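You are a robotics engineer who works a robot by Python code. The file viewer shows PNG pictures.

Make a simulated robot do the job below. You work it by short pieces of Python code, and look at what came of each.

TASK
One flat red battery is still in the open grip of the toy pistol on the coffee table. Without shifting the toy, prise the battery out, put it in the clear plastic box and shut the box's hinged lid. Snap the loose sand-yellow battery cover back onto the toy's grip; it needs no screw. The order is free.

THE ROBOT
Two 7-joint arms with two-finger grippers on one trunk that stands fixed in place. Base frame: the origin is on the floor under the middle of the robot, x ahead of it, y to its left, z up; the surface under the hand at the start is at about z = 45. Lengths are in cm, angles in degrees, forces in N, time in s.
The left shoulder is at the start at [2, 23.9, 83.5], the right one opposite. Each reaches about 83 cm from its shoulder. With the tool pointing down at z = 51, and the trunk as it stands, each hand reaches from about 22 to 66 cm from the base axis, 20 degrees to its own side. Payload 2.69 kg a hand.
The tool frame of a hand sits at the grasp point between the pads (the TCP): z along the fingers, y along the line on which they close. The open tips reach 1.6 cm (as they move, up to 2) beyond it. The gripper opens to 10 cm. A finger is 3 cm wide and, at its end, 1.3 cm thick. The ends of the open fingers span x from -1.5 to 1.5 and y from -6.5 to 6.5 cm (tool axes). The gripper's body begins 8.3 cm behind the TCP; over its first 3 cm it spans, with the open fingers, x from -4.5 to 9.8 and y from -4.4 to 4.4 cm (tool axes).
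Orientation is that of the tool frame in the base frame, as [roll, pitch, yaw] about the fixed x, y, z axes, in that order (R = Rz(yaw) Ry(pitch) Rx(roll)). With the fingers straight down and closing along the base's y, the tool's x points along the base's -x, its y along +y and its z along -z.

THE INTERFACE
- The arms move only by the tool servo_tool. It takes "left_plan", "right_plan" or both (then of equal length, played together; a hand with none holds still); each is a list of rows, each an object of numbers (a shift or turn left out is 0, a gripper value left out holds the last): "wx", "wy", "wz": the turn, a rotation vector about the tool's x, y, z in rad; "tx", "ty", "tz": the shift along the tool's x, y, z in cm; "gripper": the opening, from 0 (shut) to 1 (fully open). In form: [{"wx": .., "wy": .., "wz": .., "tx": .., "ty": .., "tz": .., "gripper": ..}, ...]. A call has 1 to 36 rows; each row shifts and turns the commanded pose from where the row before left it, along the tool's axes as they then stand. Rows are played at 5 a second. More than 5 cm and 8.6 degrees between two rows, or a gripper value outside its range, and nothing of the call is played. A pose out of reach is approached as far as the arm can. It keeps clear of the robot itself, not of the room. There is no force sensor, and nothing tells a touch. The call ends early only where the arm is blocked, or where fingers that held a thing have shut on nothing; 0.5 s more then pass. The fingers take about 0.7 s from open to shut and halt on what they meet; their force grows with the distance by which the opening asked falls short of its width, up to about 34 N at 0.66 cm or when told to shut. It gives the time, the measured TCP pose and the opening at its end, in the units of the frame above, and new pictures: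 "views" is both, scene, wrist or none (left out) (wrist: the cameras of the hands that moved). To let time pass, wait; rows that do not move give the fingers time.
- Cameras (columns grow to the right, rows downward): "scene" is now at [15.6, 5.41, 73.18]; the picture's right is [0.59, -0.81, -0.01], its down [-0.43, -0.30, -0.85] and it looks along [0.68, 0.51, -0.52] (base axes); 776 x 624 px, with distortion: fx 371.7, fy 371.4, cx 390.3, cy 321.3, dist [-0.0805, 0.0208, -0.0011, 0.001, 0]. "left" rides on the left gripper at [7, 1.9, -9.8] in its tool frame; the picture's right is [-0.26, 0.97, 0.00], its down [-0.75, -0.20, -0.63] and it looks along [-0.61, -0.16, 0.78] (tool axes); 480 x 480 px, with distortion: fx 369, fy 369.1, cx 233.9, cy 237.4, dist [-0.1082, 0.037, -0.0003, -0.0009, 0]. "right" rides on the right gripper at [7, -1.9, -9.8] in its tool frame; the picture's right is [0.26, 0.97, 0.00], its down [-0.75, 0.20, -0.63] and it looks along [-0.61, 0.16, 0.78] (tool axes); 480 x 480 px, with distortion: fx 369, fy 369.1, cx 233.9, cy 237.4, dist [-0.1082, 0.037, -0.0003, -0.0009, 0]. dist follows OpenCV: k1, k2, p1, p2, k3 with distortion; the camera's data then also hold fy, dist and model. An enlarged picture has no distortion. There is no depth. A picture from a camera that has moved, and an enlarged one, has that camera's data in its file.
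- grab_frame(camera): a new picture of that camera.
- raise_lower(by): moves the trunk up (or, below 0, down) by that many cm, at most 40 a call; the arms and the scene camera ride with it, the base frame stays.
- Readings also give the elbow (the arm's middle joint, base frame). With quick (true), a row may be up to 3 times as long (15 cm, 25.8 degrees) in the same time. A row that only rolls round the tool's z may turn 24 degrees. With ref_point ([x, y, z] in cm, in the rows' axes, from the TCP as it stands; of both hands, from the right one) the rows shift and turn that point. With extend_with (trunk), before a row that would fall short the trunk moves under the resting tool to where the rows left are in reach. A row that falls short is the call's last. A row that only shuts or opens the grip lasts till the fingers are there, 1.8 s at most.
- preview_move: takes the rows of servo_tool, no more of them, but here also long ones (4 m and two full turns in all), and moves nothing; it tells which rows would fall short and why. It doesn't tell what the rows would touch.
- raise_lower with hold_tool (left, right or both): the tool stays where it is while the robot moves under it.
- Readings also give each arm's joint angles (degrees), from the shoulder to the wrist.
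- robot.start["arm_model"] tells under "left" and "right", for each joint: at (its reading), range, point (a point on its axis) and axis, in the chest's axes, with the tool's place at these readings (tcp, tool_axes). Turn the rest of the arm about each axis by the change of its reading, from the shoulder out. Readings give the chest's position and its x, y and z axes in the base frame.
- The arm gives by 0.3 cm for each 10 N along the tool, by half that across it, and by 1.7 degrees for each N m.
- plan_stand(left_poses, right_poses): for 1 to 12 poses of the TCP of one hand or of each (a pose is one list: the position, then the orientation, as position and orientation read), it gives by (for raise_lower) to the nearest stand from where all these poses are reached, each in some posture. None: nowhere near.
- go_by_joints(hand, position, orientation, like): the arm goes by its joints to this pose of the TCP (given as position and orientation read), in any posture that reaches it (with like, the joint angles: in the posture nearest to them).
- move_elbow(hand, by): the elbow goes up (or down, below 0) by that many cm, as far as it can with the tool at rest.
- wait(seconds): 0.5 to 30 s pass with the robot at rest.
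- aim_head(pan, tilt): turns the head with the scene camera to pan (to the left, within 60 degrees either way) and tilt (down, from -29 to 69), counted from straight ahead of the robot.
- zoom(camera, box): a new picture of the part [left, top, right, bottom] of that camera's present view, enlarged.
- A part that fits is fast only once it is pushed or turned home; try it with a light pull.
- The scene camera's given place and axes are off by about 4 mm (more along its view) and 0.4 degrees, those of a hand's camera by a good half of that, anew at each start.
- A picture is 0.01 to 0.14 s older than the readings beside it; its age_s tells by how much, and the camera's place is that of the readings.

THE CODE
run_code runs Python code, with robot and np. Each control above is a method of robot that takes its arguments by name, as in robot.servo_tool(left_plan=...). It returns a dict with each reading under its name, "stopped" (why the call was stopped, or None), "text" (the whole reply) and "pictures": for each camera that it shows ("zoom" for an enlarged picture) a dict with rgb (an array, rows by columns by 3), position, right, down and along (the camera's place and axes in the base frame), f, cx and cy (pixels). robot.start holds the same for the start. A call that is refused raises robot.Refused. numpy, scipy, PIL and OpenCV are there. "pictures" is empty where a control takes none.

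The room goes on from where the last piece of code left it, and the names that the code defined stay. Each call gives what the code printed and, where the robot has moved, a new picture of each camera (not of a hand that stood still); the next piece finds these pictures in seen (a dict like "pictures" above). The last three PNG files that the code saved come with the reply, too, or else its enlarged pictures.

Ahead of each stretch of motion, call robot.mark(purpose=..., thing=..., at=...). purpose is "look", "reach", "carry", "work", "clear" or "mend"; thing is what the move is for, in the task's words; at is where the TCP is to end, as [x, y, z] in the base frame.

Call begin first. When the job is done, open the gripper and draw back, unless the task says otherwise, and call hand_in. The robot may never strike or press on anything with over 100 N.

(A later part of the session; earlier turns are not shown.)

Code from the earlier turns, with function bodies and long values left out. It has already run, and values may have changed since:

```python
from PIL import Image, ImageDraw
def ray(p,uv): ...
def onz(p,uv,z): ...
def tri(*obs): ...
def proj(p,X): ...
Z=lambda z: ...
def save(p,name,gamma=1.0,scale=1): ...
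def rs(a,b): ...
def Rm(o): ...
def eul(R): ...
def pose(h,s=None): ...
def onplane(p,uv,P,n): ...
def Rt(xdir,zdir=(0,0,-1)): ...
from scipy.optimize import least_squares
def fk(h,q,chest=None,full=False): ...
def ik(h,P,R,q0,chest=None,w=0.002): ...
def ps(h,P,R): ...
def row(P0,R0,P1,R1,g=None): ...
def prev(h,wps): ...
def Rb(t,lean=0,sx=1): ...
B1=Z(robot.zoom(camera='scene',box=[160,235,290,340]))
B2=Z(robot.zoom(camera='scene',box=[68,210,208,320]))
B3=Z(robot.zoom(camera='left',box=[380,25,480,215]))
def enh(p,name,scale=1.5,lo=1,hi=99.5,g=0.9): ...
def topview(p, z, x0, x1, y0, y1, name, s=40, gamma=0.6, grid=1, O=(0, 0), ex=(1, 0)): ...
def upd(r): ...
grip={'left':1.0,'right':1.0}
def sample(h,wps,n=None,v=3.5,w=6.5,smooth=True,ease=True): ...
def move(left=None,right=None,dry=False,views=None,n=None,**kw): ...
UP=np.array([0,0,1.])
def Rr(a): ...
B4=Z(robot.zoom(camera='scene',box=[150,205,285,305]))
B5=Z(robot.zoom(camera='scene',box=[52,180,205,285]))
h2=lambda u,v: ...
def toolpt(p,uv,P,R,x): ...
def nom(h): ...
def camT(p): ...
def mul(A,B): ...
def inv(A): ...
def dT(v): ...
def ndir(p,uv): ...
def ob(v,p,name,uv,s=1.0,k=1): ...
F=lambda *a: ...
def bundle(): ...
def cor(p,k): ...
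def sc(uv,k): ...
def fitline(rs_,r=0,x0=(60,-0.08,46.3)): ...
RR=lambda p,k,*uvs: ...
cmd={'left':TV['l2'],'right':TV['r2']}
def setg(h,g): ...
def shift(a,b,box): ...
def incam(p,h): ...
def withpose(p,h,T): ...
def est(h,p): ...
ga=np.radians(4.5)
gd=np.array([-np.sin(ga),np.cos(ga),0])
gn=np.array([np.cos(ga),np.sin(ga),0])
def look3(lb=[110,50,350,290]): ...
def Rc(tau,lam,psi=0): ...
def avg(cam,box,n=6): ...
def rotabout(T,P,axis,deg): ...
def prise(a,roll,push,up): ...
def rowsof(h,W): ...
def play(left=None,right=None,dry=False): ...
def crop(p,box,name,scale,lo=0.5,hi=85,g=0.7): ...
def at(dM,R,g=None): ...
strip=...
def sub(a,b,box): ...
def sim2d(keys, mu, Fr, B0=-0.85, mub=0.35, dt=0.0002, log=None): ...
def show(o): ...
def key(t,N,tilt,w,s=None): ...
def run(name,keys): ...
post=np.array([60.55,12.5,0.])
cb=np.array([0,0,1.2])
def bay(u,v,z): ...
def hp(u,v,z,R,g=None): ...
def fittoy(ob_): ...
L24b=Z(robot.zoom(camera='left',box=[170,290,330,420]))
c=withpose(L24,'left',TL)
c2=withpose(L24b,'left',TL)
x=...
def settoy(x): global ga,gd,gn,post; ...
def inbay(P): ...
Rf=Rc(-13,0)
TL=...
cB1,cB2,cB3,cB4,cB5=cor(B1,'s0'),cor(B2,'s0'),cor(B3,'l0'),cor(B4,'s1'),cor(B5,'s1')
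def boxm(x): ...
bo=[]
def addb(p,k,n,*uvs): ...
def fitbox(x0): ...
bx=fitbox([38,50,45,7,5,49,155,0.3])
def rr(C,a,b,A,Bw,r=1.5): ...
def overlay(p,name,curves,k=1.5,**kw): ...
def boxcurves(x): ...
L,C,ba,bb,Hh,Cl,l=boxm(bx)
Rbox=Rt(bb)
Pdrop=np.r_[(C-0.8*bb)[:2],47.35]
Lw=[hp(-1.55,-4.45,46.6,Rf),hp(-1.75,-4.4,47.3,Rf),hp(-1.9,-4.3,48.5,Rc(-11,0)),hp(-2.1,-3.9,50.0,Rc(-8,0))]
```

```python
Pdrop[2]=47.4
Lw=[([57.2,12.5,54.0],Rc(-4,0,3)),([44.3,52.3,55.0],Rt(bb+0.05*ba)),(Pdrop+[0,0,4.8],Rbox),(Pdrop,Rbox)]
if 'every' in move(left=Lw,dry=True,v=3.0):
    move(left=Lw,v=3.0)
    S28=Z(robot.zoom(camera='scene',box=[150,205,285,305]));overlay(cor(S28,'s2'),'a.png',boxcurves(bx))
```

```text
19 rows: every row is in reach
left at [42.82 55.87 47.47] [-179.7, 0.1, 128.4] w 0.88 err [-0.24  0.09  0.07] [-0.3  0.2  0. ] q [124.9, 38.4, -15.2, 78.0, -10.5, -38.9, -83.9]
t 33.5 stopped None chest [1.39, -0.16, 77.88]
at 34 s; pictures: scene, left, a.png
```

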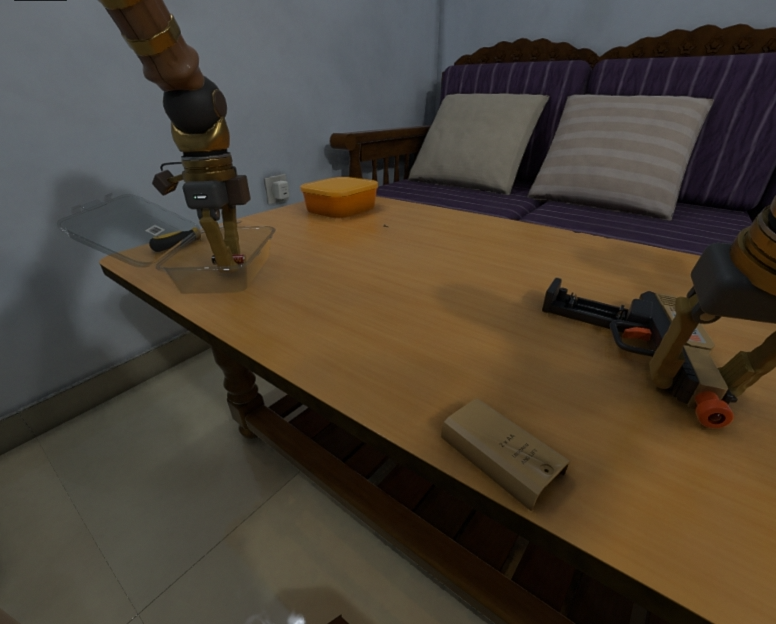

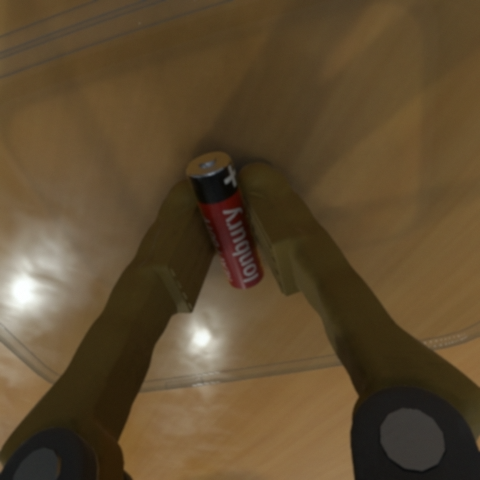

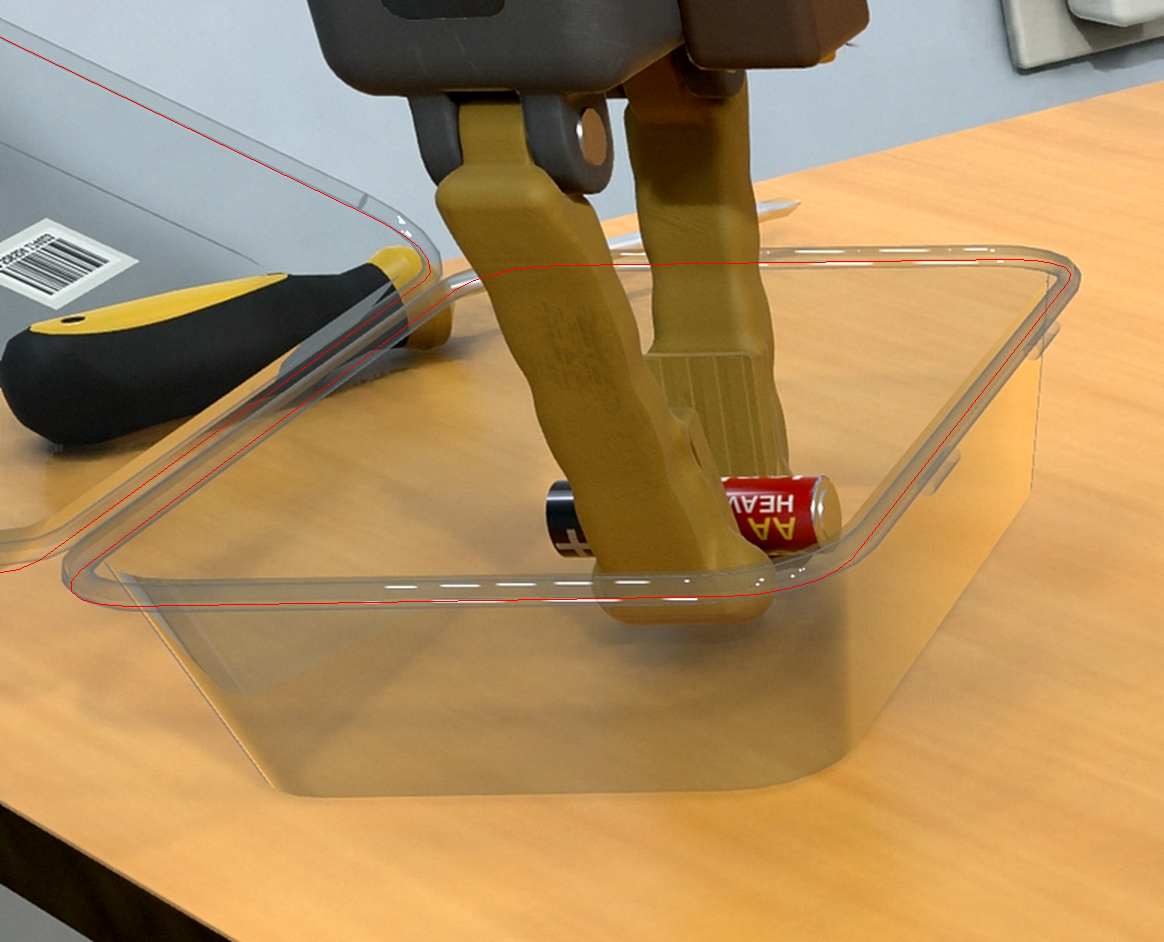

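```python
LB0=robot.grab_frame(camera='left')['pictures']['left'];TB0=est('left',LB0);cmd['left']=TB0
def Rlid(t): return Rt(bb,-bb*np.sin(np.radians(t))-UP*np.cos(np.radians(t)))
csl=np.array([-0.88,0,1.33])
def lidp(th,t,r=10.7,m=2.0,g=None):
    th=np.radians(th);l=-bb*np.cos(th)+UP*np.sin(th);mm=UP*np.cos(th)+bb*np.sin(th);R=Rlid(t)
    return (Hh+l*r+mm*m-R@csl,R,g)
Pov=Hh+bb*15.0+UP*10.6
P0,R0=cmd['left']
Lw=[(P0+[0,0,4.5]+0.5*bb,Rbox,0.24),(Hh+bb*7+UP*10.3,Rlid(12),0.5),(Pov,Rlid(24),0.6)]
move(left=Lw+[lidp(153,25,11.3,2.3),lidp(120,12),lidp(90,0),lidp(45,0),lidp(0,0)],dry=True)
robot.mark(purpose='clear',thing='red battery (let it go in the box)',at=[float(v) for v in Lw[0][0].round(1)])
r=upd(robot.servo_tool(left_plan=[{'gripper':0.13},{'gripper':0.2}]));grip['left']=0.2;print(r['left_width'],r['stopped'],r['time_s'])
robot.mark(purpose='reach',thing="the box's hinged lid",at=[float(v) for v in lidp(153,25,11.3,2.3)[0].round(1)])
move(left=Lw,v=3.2)
LB1=robot.grab_frame(camera='left')['pictures']['left'];TB1=est('left',LB1)
overlay(withpose(LB0,'left',TB0),'a.png',boxcurves(bx),2);overlay(withpose(LB1,'left',TB1),'b.png',boxcurves(bx),2)
S29=Z(robot.zoom(camera='scene',box=[20,130,290,310]));overlay(cor(S29,'scene'),'c.png',boxcurves(bx))
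```

```text
19 rows: every row is in reach
1.99 None 37.2
left at [29.42 73.08 59.93] [-180.0, 24.3, 128.5] w 6.05 err [ 0.13 -0.08 -0.07] [-0.2 -0.2  0.1] q [157.1, 68.7, -31.8, 45.2, -9.5, -79.8, -114.5]
t 39.6 stopped None chest [1.38, -0.16, 77.9]
at 40 s; pictures: scene, left, a.png, b.png, c.png
```

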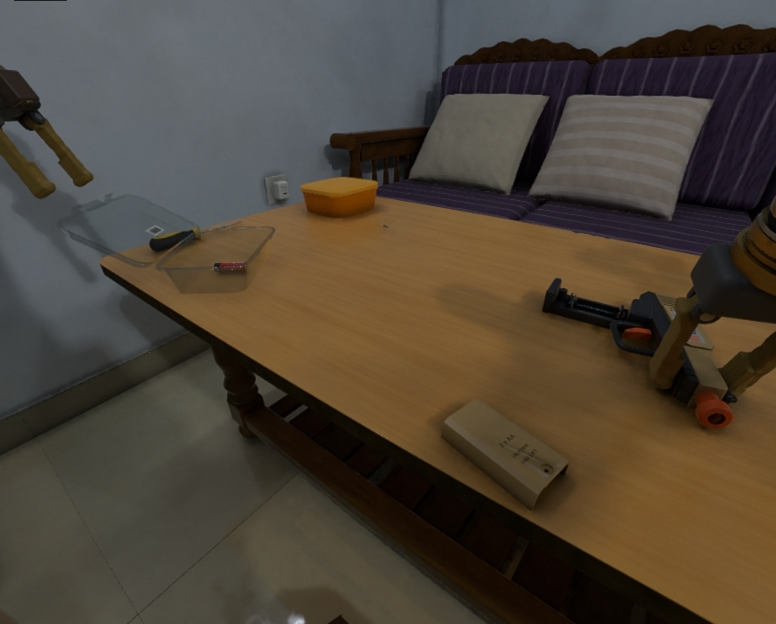

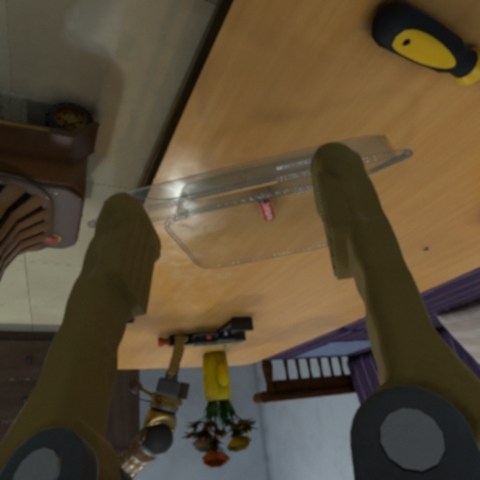

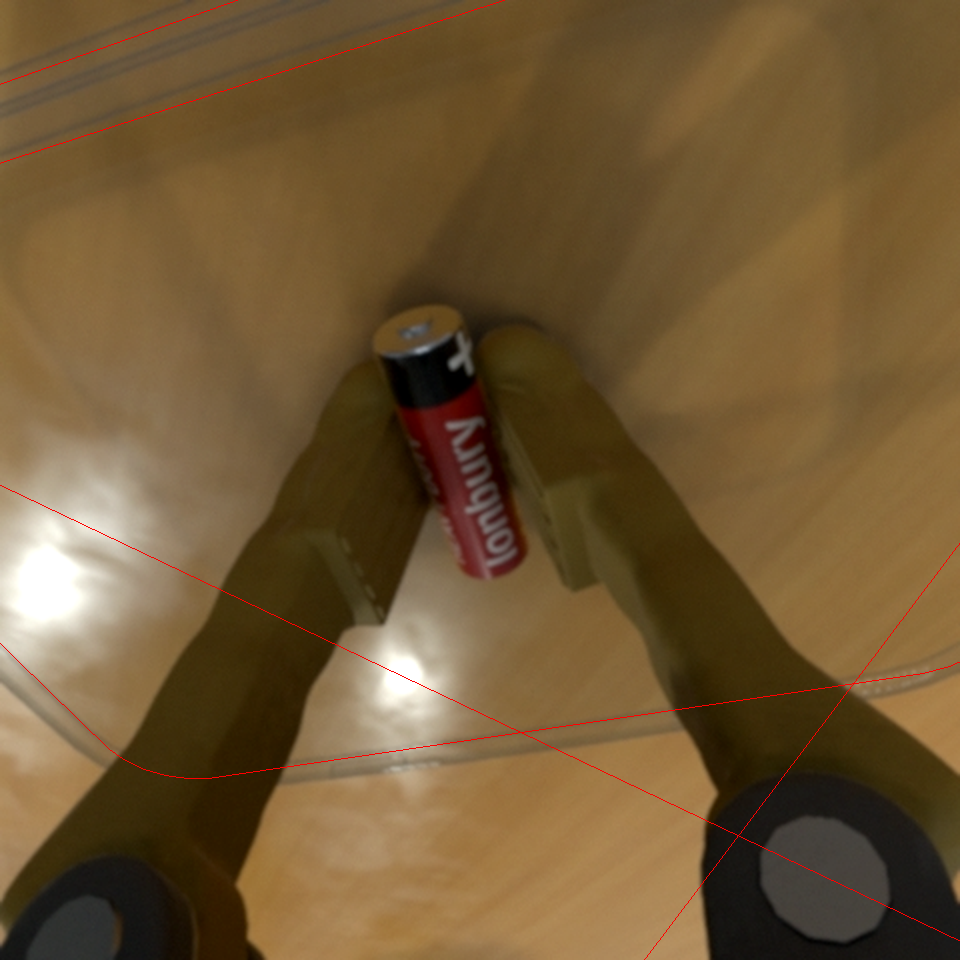

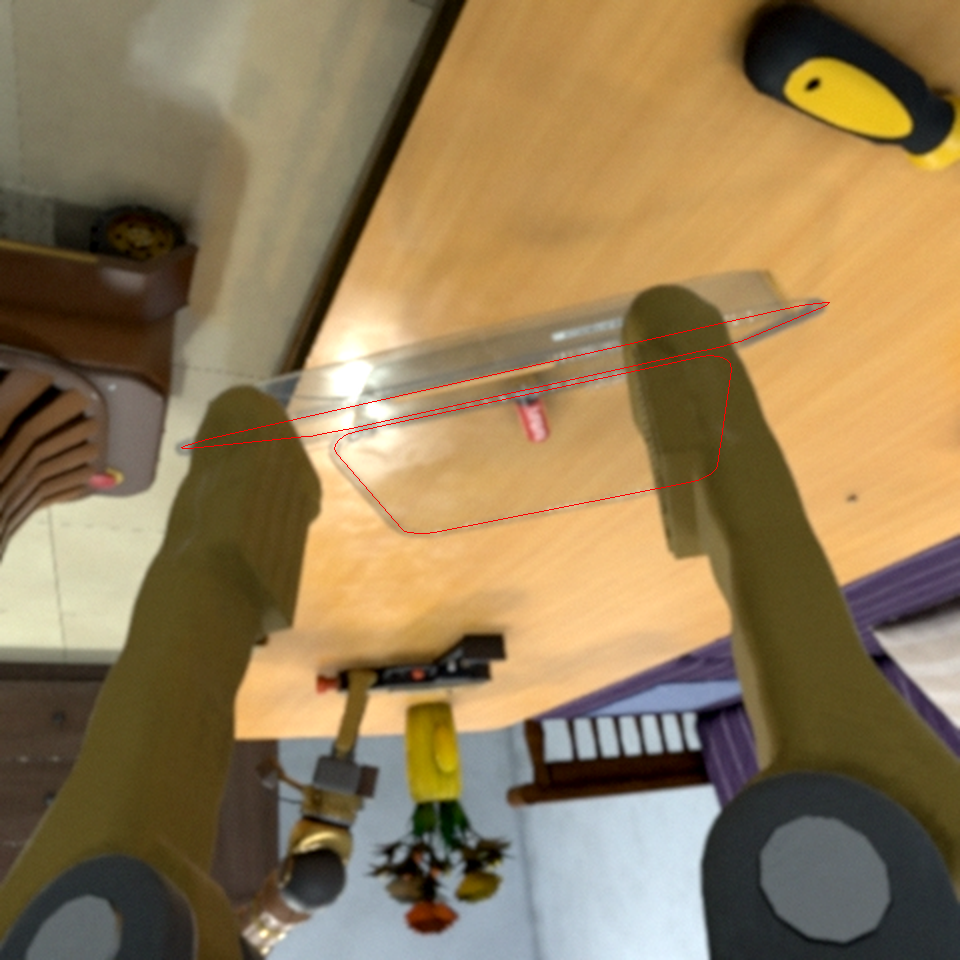

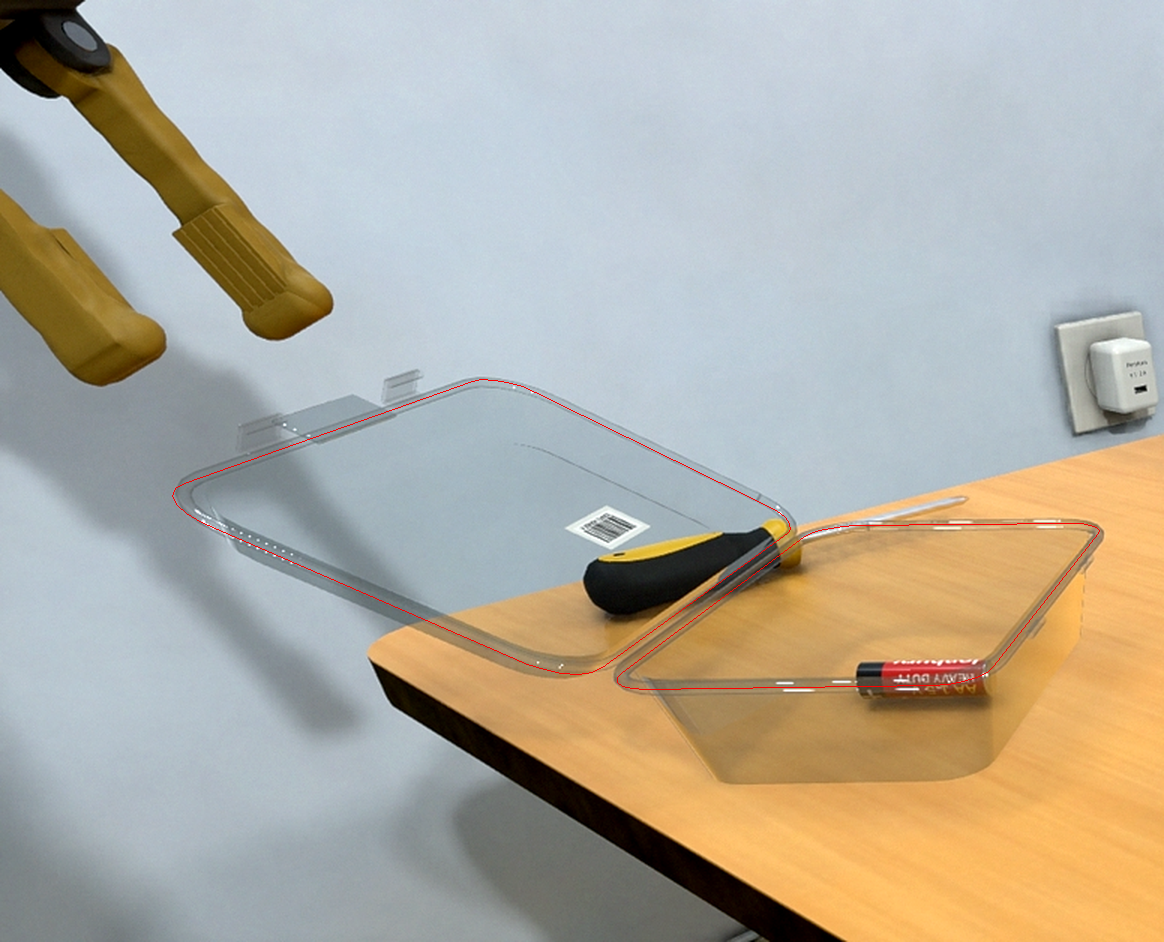

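```python
mm=np.cross(l,ba);mm*=np.sign(mm@bb);Bm=np.stack([ba,l,mm],1)
print([((onplane(cB2,sc(uv,1.5),Cl,mm)-Hh)@Bm).round(1) for uv in[(225,318),(363,250),(440,285),(306,353),(166,381),(240,347),(413,258),(472,232)]])
print('dome',((onplane(withpose(LB1,'left',TB1),h2(490,325),Hh+11.6*l,l)-Hh)@Bm).round(2))
robot.mark(purpose='reach',thing="the box's hinged lid",at=[float(v) for v in lidp(152,25,11.0,2.0)[0].round(1)])
Lw=[(Hh+bb*14.6+UP*9.0,Rlid(25)),(Hh+bb*13.7+UP*6.7,Rlid(25)),(Hh+bb*12.7+UP*4.9,Rlid(25)),lidp(150,25,11.0,1.9)]
La=[lidp(t,k,10.8,1.85) for t,k in[(146,24),(140,22),(132,19),(123,15),(113,11),(102,7),(91,3),(80,0)]]
print([((w[0]-Hh)@np.stack([bb,UP],1)).round(1) for w in Lw+La])
play(left=Lw+La,dry=True)
```

```text
[array([-1.9, 13.6,  0.1]), array([ 2.1, 13.6,  0.1]), array([ 2.1, 12.1,  0.1]), array([-1.9, 12.2,  0.1]), array([-4.4, 13. ,  0.1]), array([-2.5, 12.9,  0.1]), array([ 2.6, 12.9,  0.1]), array([ 4.4, 12.9,  0.1])]
dome [ 0.42 11.6   1.42]
[array([14.6,  9. ]), array([13.7,  6.7]), array([12.7,  4.9]), array([11.8,  4.7]), array([11.3,  5.4]), array([10.8,  6.4]), array([9.9, 7.8]), array([8.6, 9.1]), array([ 7. , 10.4]), array([ 5.1, 11.4]), array([ 3., 12.]), array([ 0.8, 12.3])]
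every row is in reach
at 40 s; pictures: scene
```

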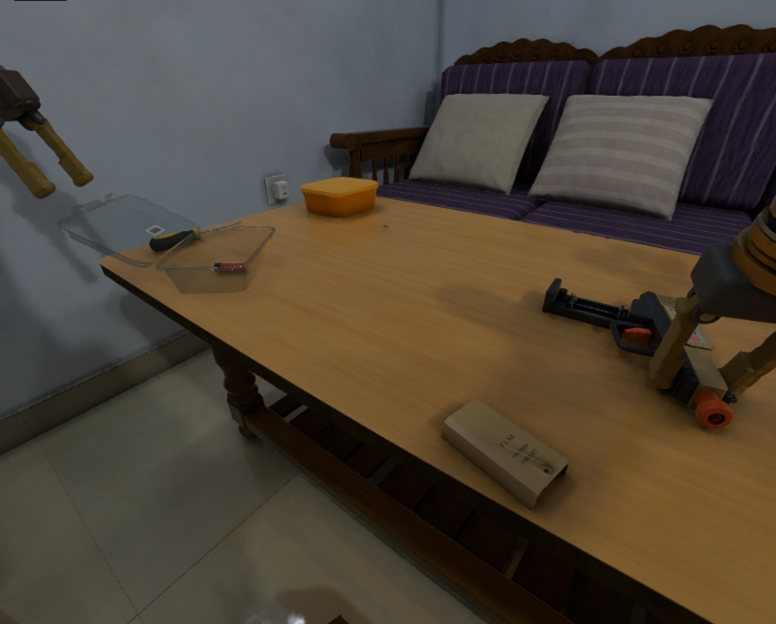

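```python
Lw=[(Hh+bb*14.6+UP*9.0,Rlid(25)),(Hh+bb*13.7+UP*6.7,Rlid(25)),(Hh+bb*12.7+UP*4.8,Rlid(25)),lidp(150,25,11.0,2.1)]
La=[lidp(t,k,10.8,2.05) for t,k in[(146,24),(140,22),(132,19),(123,15),(113,11),(103,7)]]
robot.mark(purpose='work',thing="the box's hinged lid (swing it shut)",at=[float(v) for v in lidp(0,0,10.9,2.05)[0].round(1)])
play(left=Lw+La)
S30=Z(robot.zoom(camera='scene',box=[40,110,290,310]));x=bx.copy();x[6]=103;overlay(cor(S30,'scene'),'c.png',boxcurves(x))
```

```text
left at [35.24 65.62 60.53] [179.9, 6.7, 128.6] w 6.05 err [ 0.03 -0.06 -0.15] [0.3 0.1 0.2] q [153.9, 47.8, -33.5, 73.9, -13.0, -57.4, -97.9]
t 42.1 stopped None
at 42 s; pictures: scene, left, c.png
```

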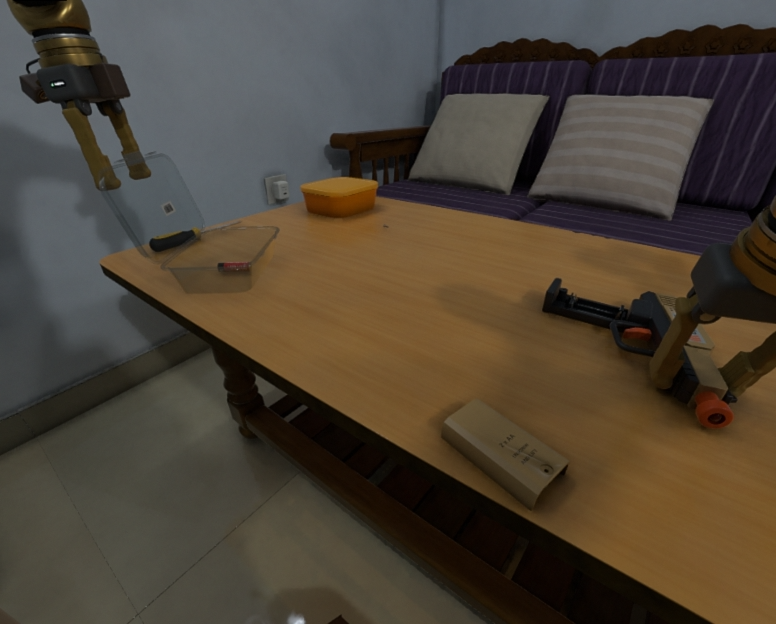

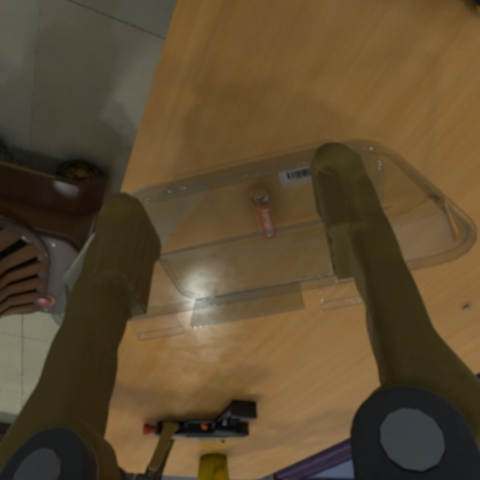

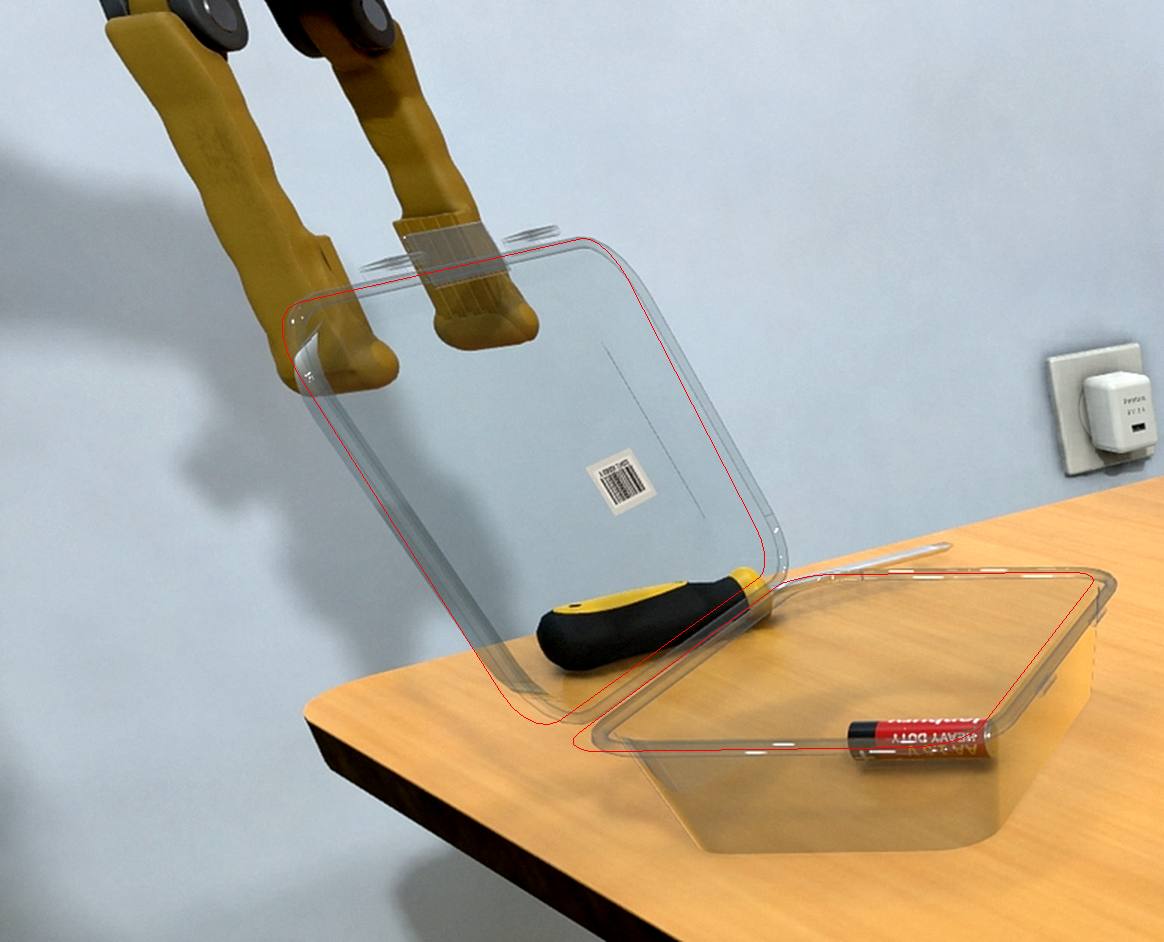

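```python
La=[lidp(t,k,r_,2.05) for t,k,r_ in[(100.5,6,10.78),(98,5,10.75),(95.5,4,10.7)]]
play(left=La)
S31=Z(robot.zoom(camera='scene',box=[40,110,290,310]));x=bx.copy();x[6]=98;x[:2]-=0.65*bb[:2];overlay(cor(S31,'scene'),'c.png',boxcurves(x))
print(sub(S30,S31,(560,470,670,520)),sub(S30,S31,(670,370,750,470)),sub(S30,S31,(690,220,770,320)))
```

```text
left at [36.07 64.49 61.1 ] [179.9, 4.2, 128.6] w 6.05 err [-0.03 -0.07 -0.02] [-0.1 -0.2  0.2] q [152.2, 44.4, -32.6, 75.7, -13.3, -56.2, -95.2]
t 43.6 stopped None
(0.1, 0.0, 0.97) (0.1, 0.0, 0.99) (0.0, 0.0, 1.0)
at 44 s; pictures: scene, left, c.png
```

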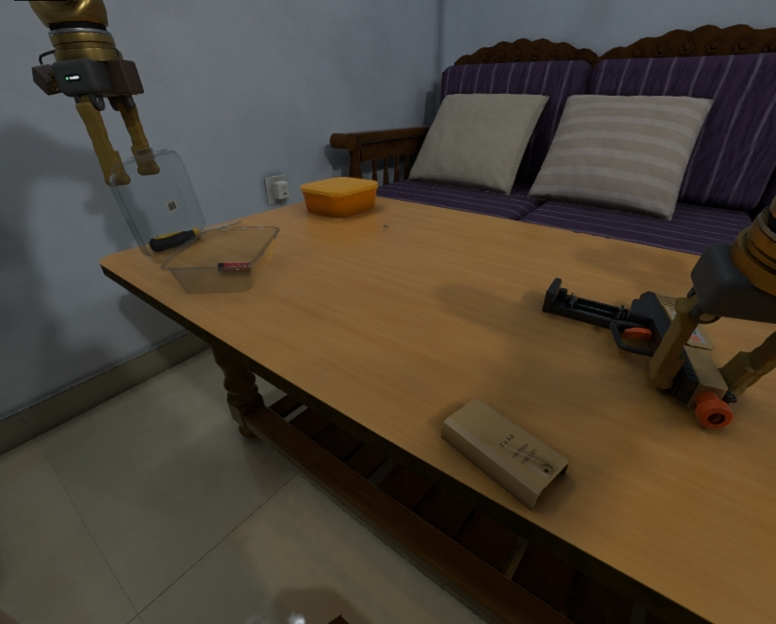

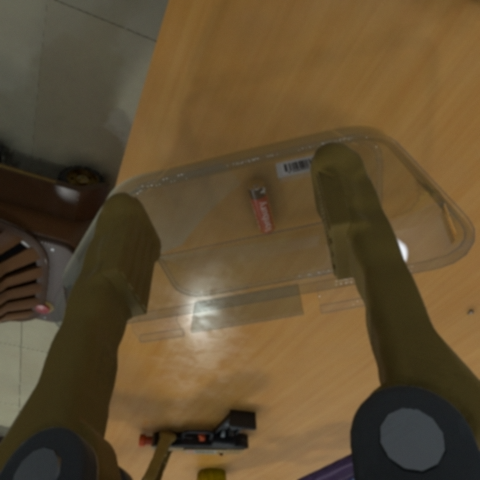

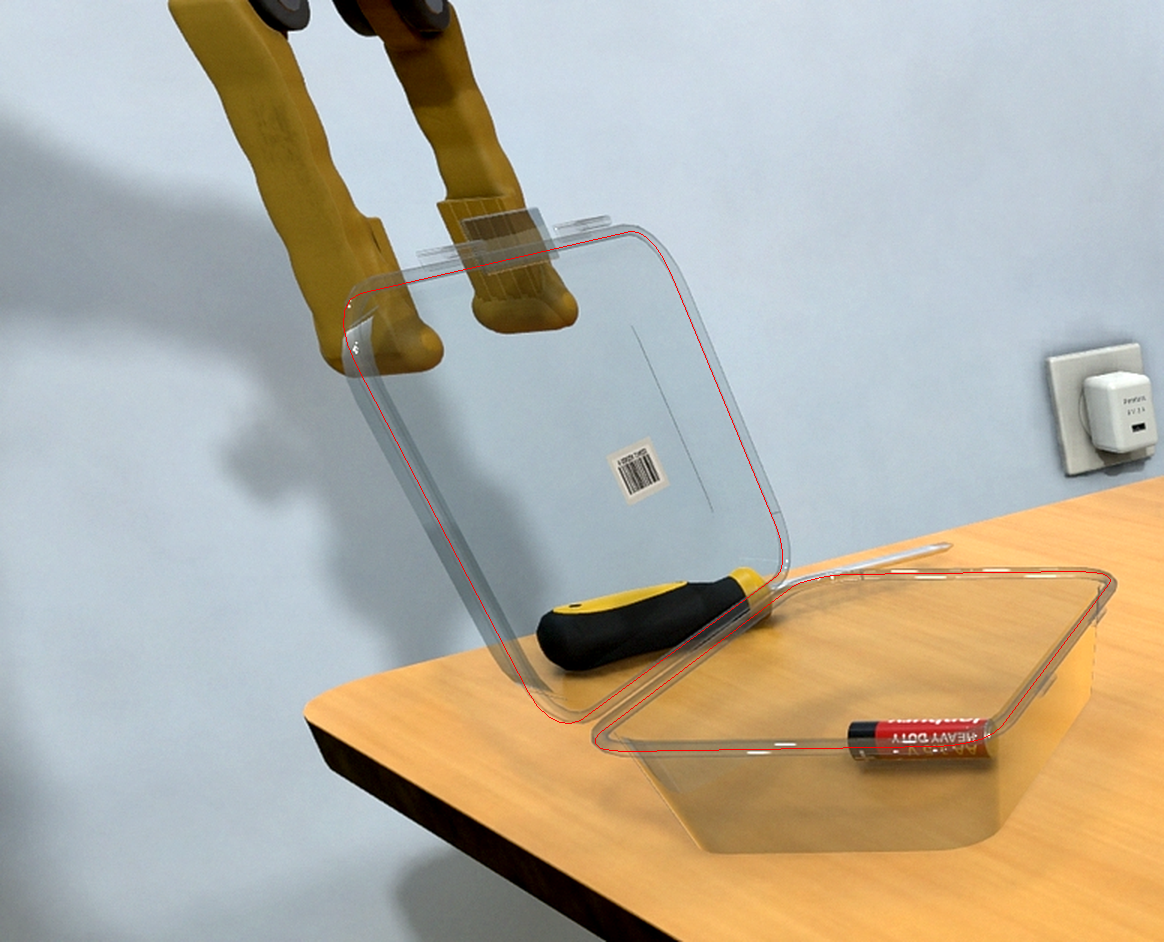

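```python
bx[:2]-=0.65*bb[:2];L,C,ba,bb,Hh,Cl,l=boxm(bx)
La=[lidp(t,k,10.75,2.05) for t,k in[(95,3),(90,1.5),(84,0),(77,0),(69,0),(60,0),(50,0),(40,0),(30,0),(21,0),(13,0),(7,0)]]
if 'every' in play(left=La,dry=True):
    play(left=La)
    S32=Z(robot.zoom(camera='scene',box=[155,200,290,305]));x=bx.copy();x[6]=7;overlay(cor(S32,'scene'),'c.png',[])
    L32=Z(robot.zoom(camera='left',box=[90,130,390,370]));enh(L32,'b.png',2)
```

```text
every row is in reach
left at [44.93 53.32 54.17] [180.0, -0.1, 128.7] w 6.05 err [-0.01 -0.09  0.09] [0.1 0.1 0.3] q [133.1, 31.9, -17.9, 81.0, -9.3, -44.3, -80.2]
t 46.5 stopped None
at 46 s; pictures: scene, left, c.png, b.png
```

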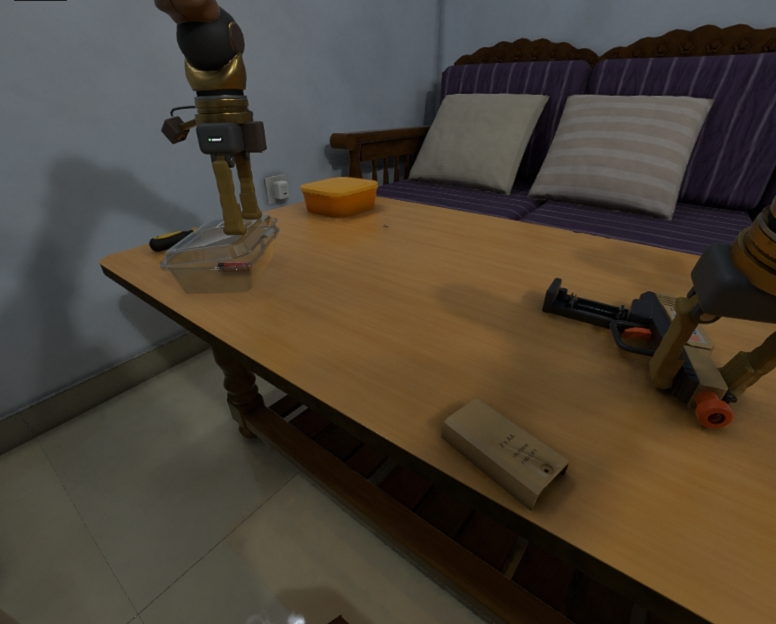

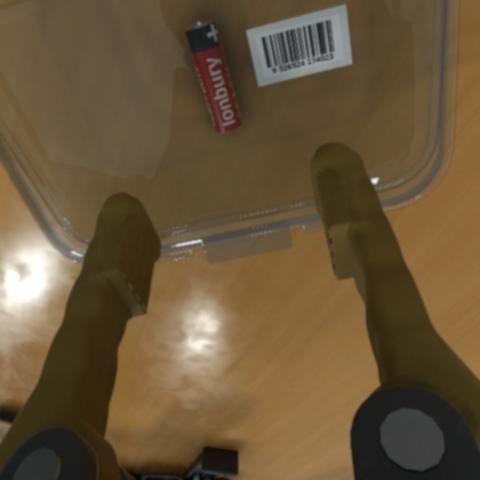

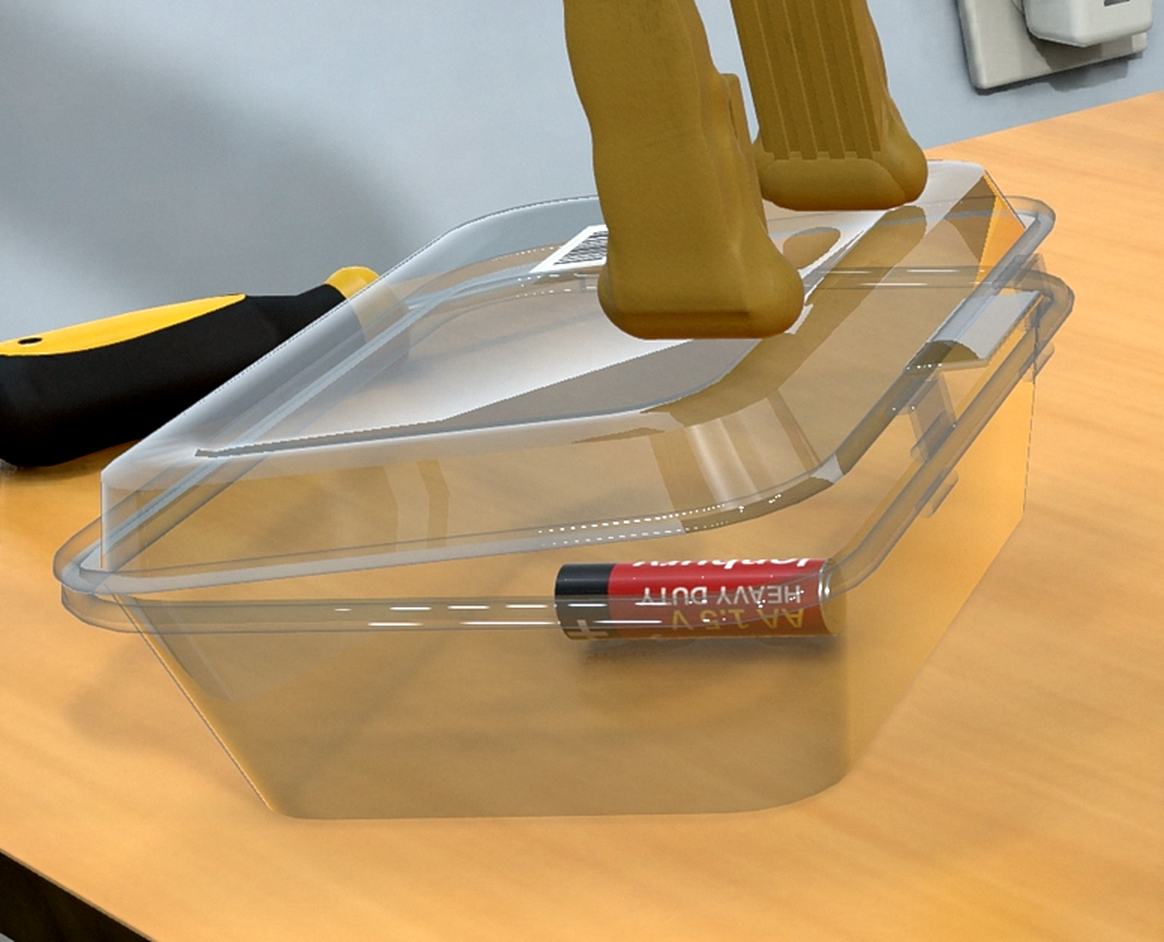

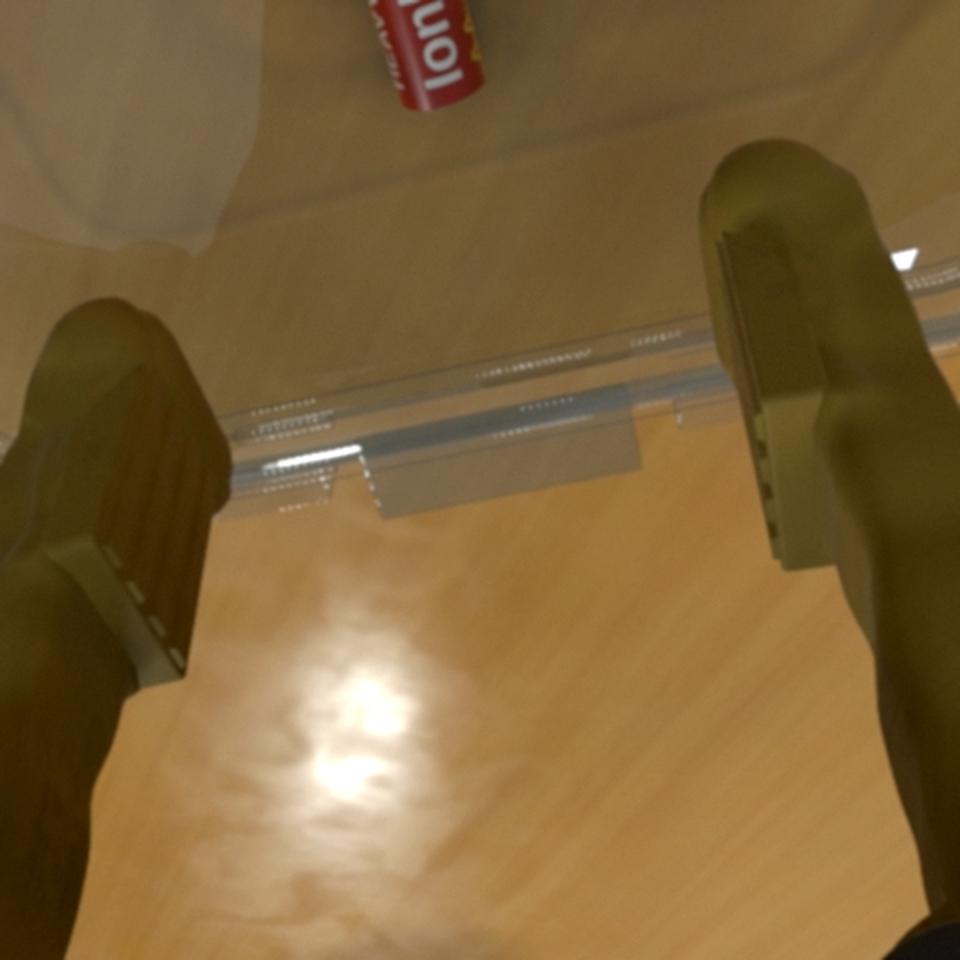

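```python
P0,R0=cmd['left']
robot.mark(purpose='work',thing="the box's hinged lid (press its catches home)",at=[float(v) for v in (P0-1.2*UP).round(1)])
play(left=[(P0-0.07*bb-0.5*UP,R0),(P0-0.15*bb-1.0*UP,R0),(P0-0.2*bb-1.35*UP,R0),(P0-0.2*bb-1.65*UP,R0)])
S33=avg('scene',[155,200,290,305],4);enh(S33,'c.png')
L33=Z(robot.zoom(camera='left',box=[90,130,390,370]));enh(L33,'b.png',2);print(est('left',L32)[0],est('left',L33)[0],camT(L32)[0]-camT(L33)[0])
print(sub(S32,S33,(400,100,530,215)),S33['f'])
strip([S32,S33],(540,140,740,400),'a.png',4,hi=99.5,g=1)
```

```text
left at [45.09 53.11 53.04] [179.9, -0.1, 128.7] w 6.05 err [ 0.03 -0.15  0.61] [ 0.1 -0.   0.3] q [131.3, 32.2, -17.0, 80.5, -9.2, -43.3, -80.1]
t 47.6 stopped None
[45.00539883 53.22895443 53.56691456] [45.09544529 53.08529832 53.01290499] [-0.19  0.28  1.11]
(20.4, 43.7, 0.83) 2003.9
at 48 s; pictures: scene, left, c.png, b.png, a.png
```

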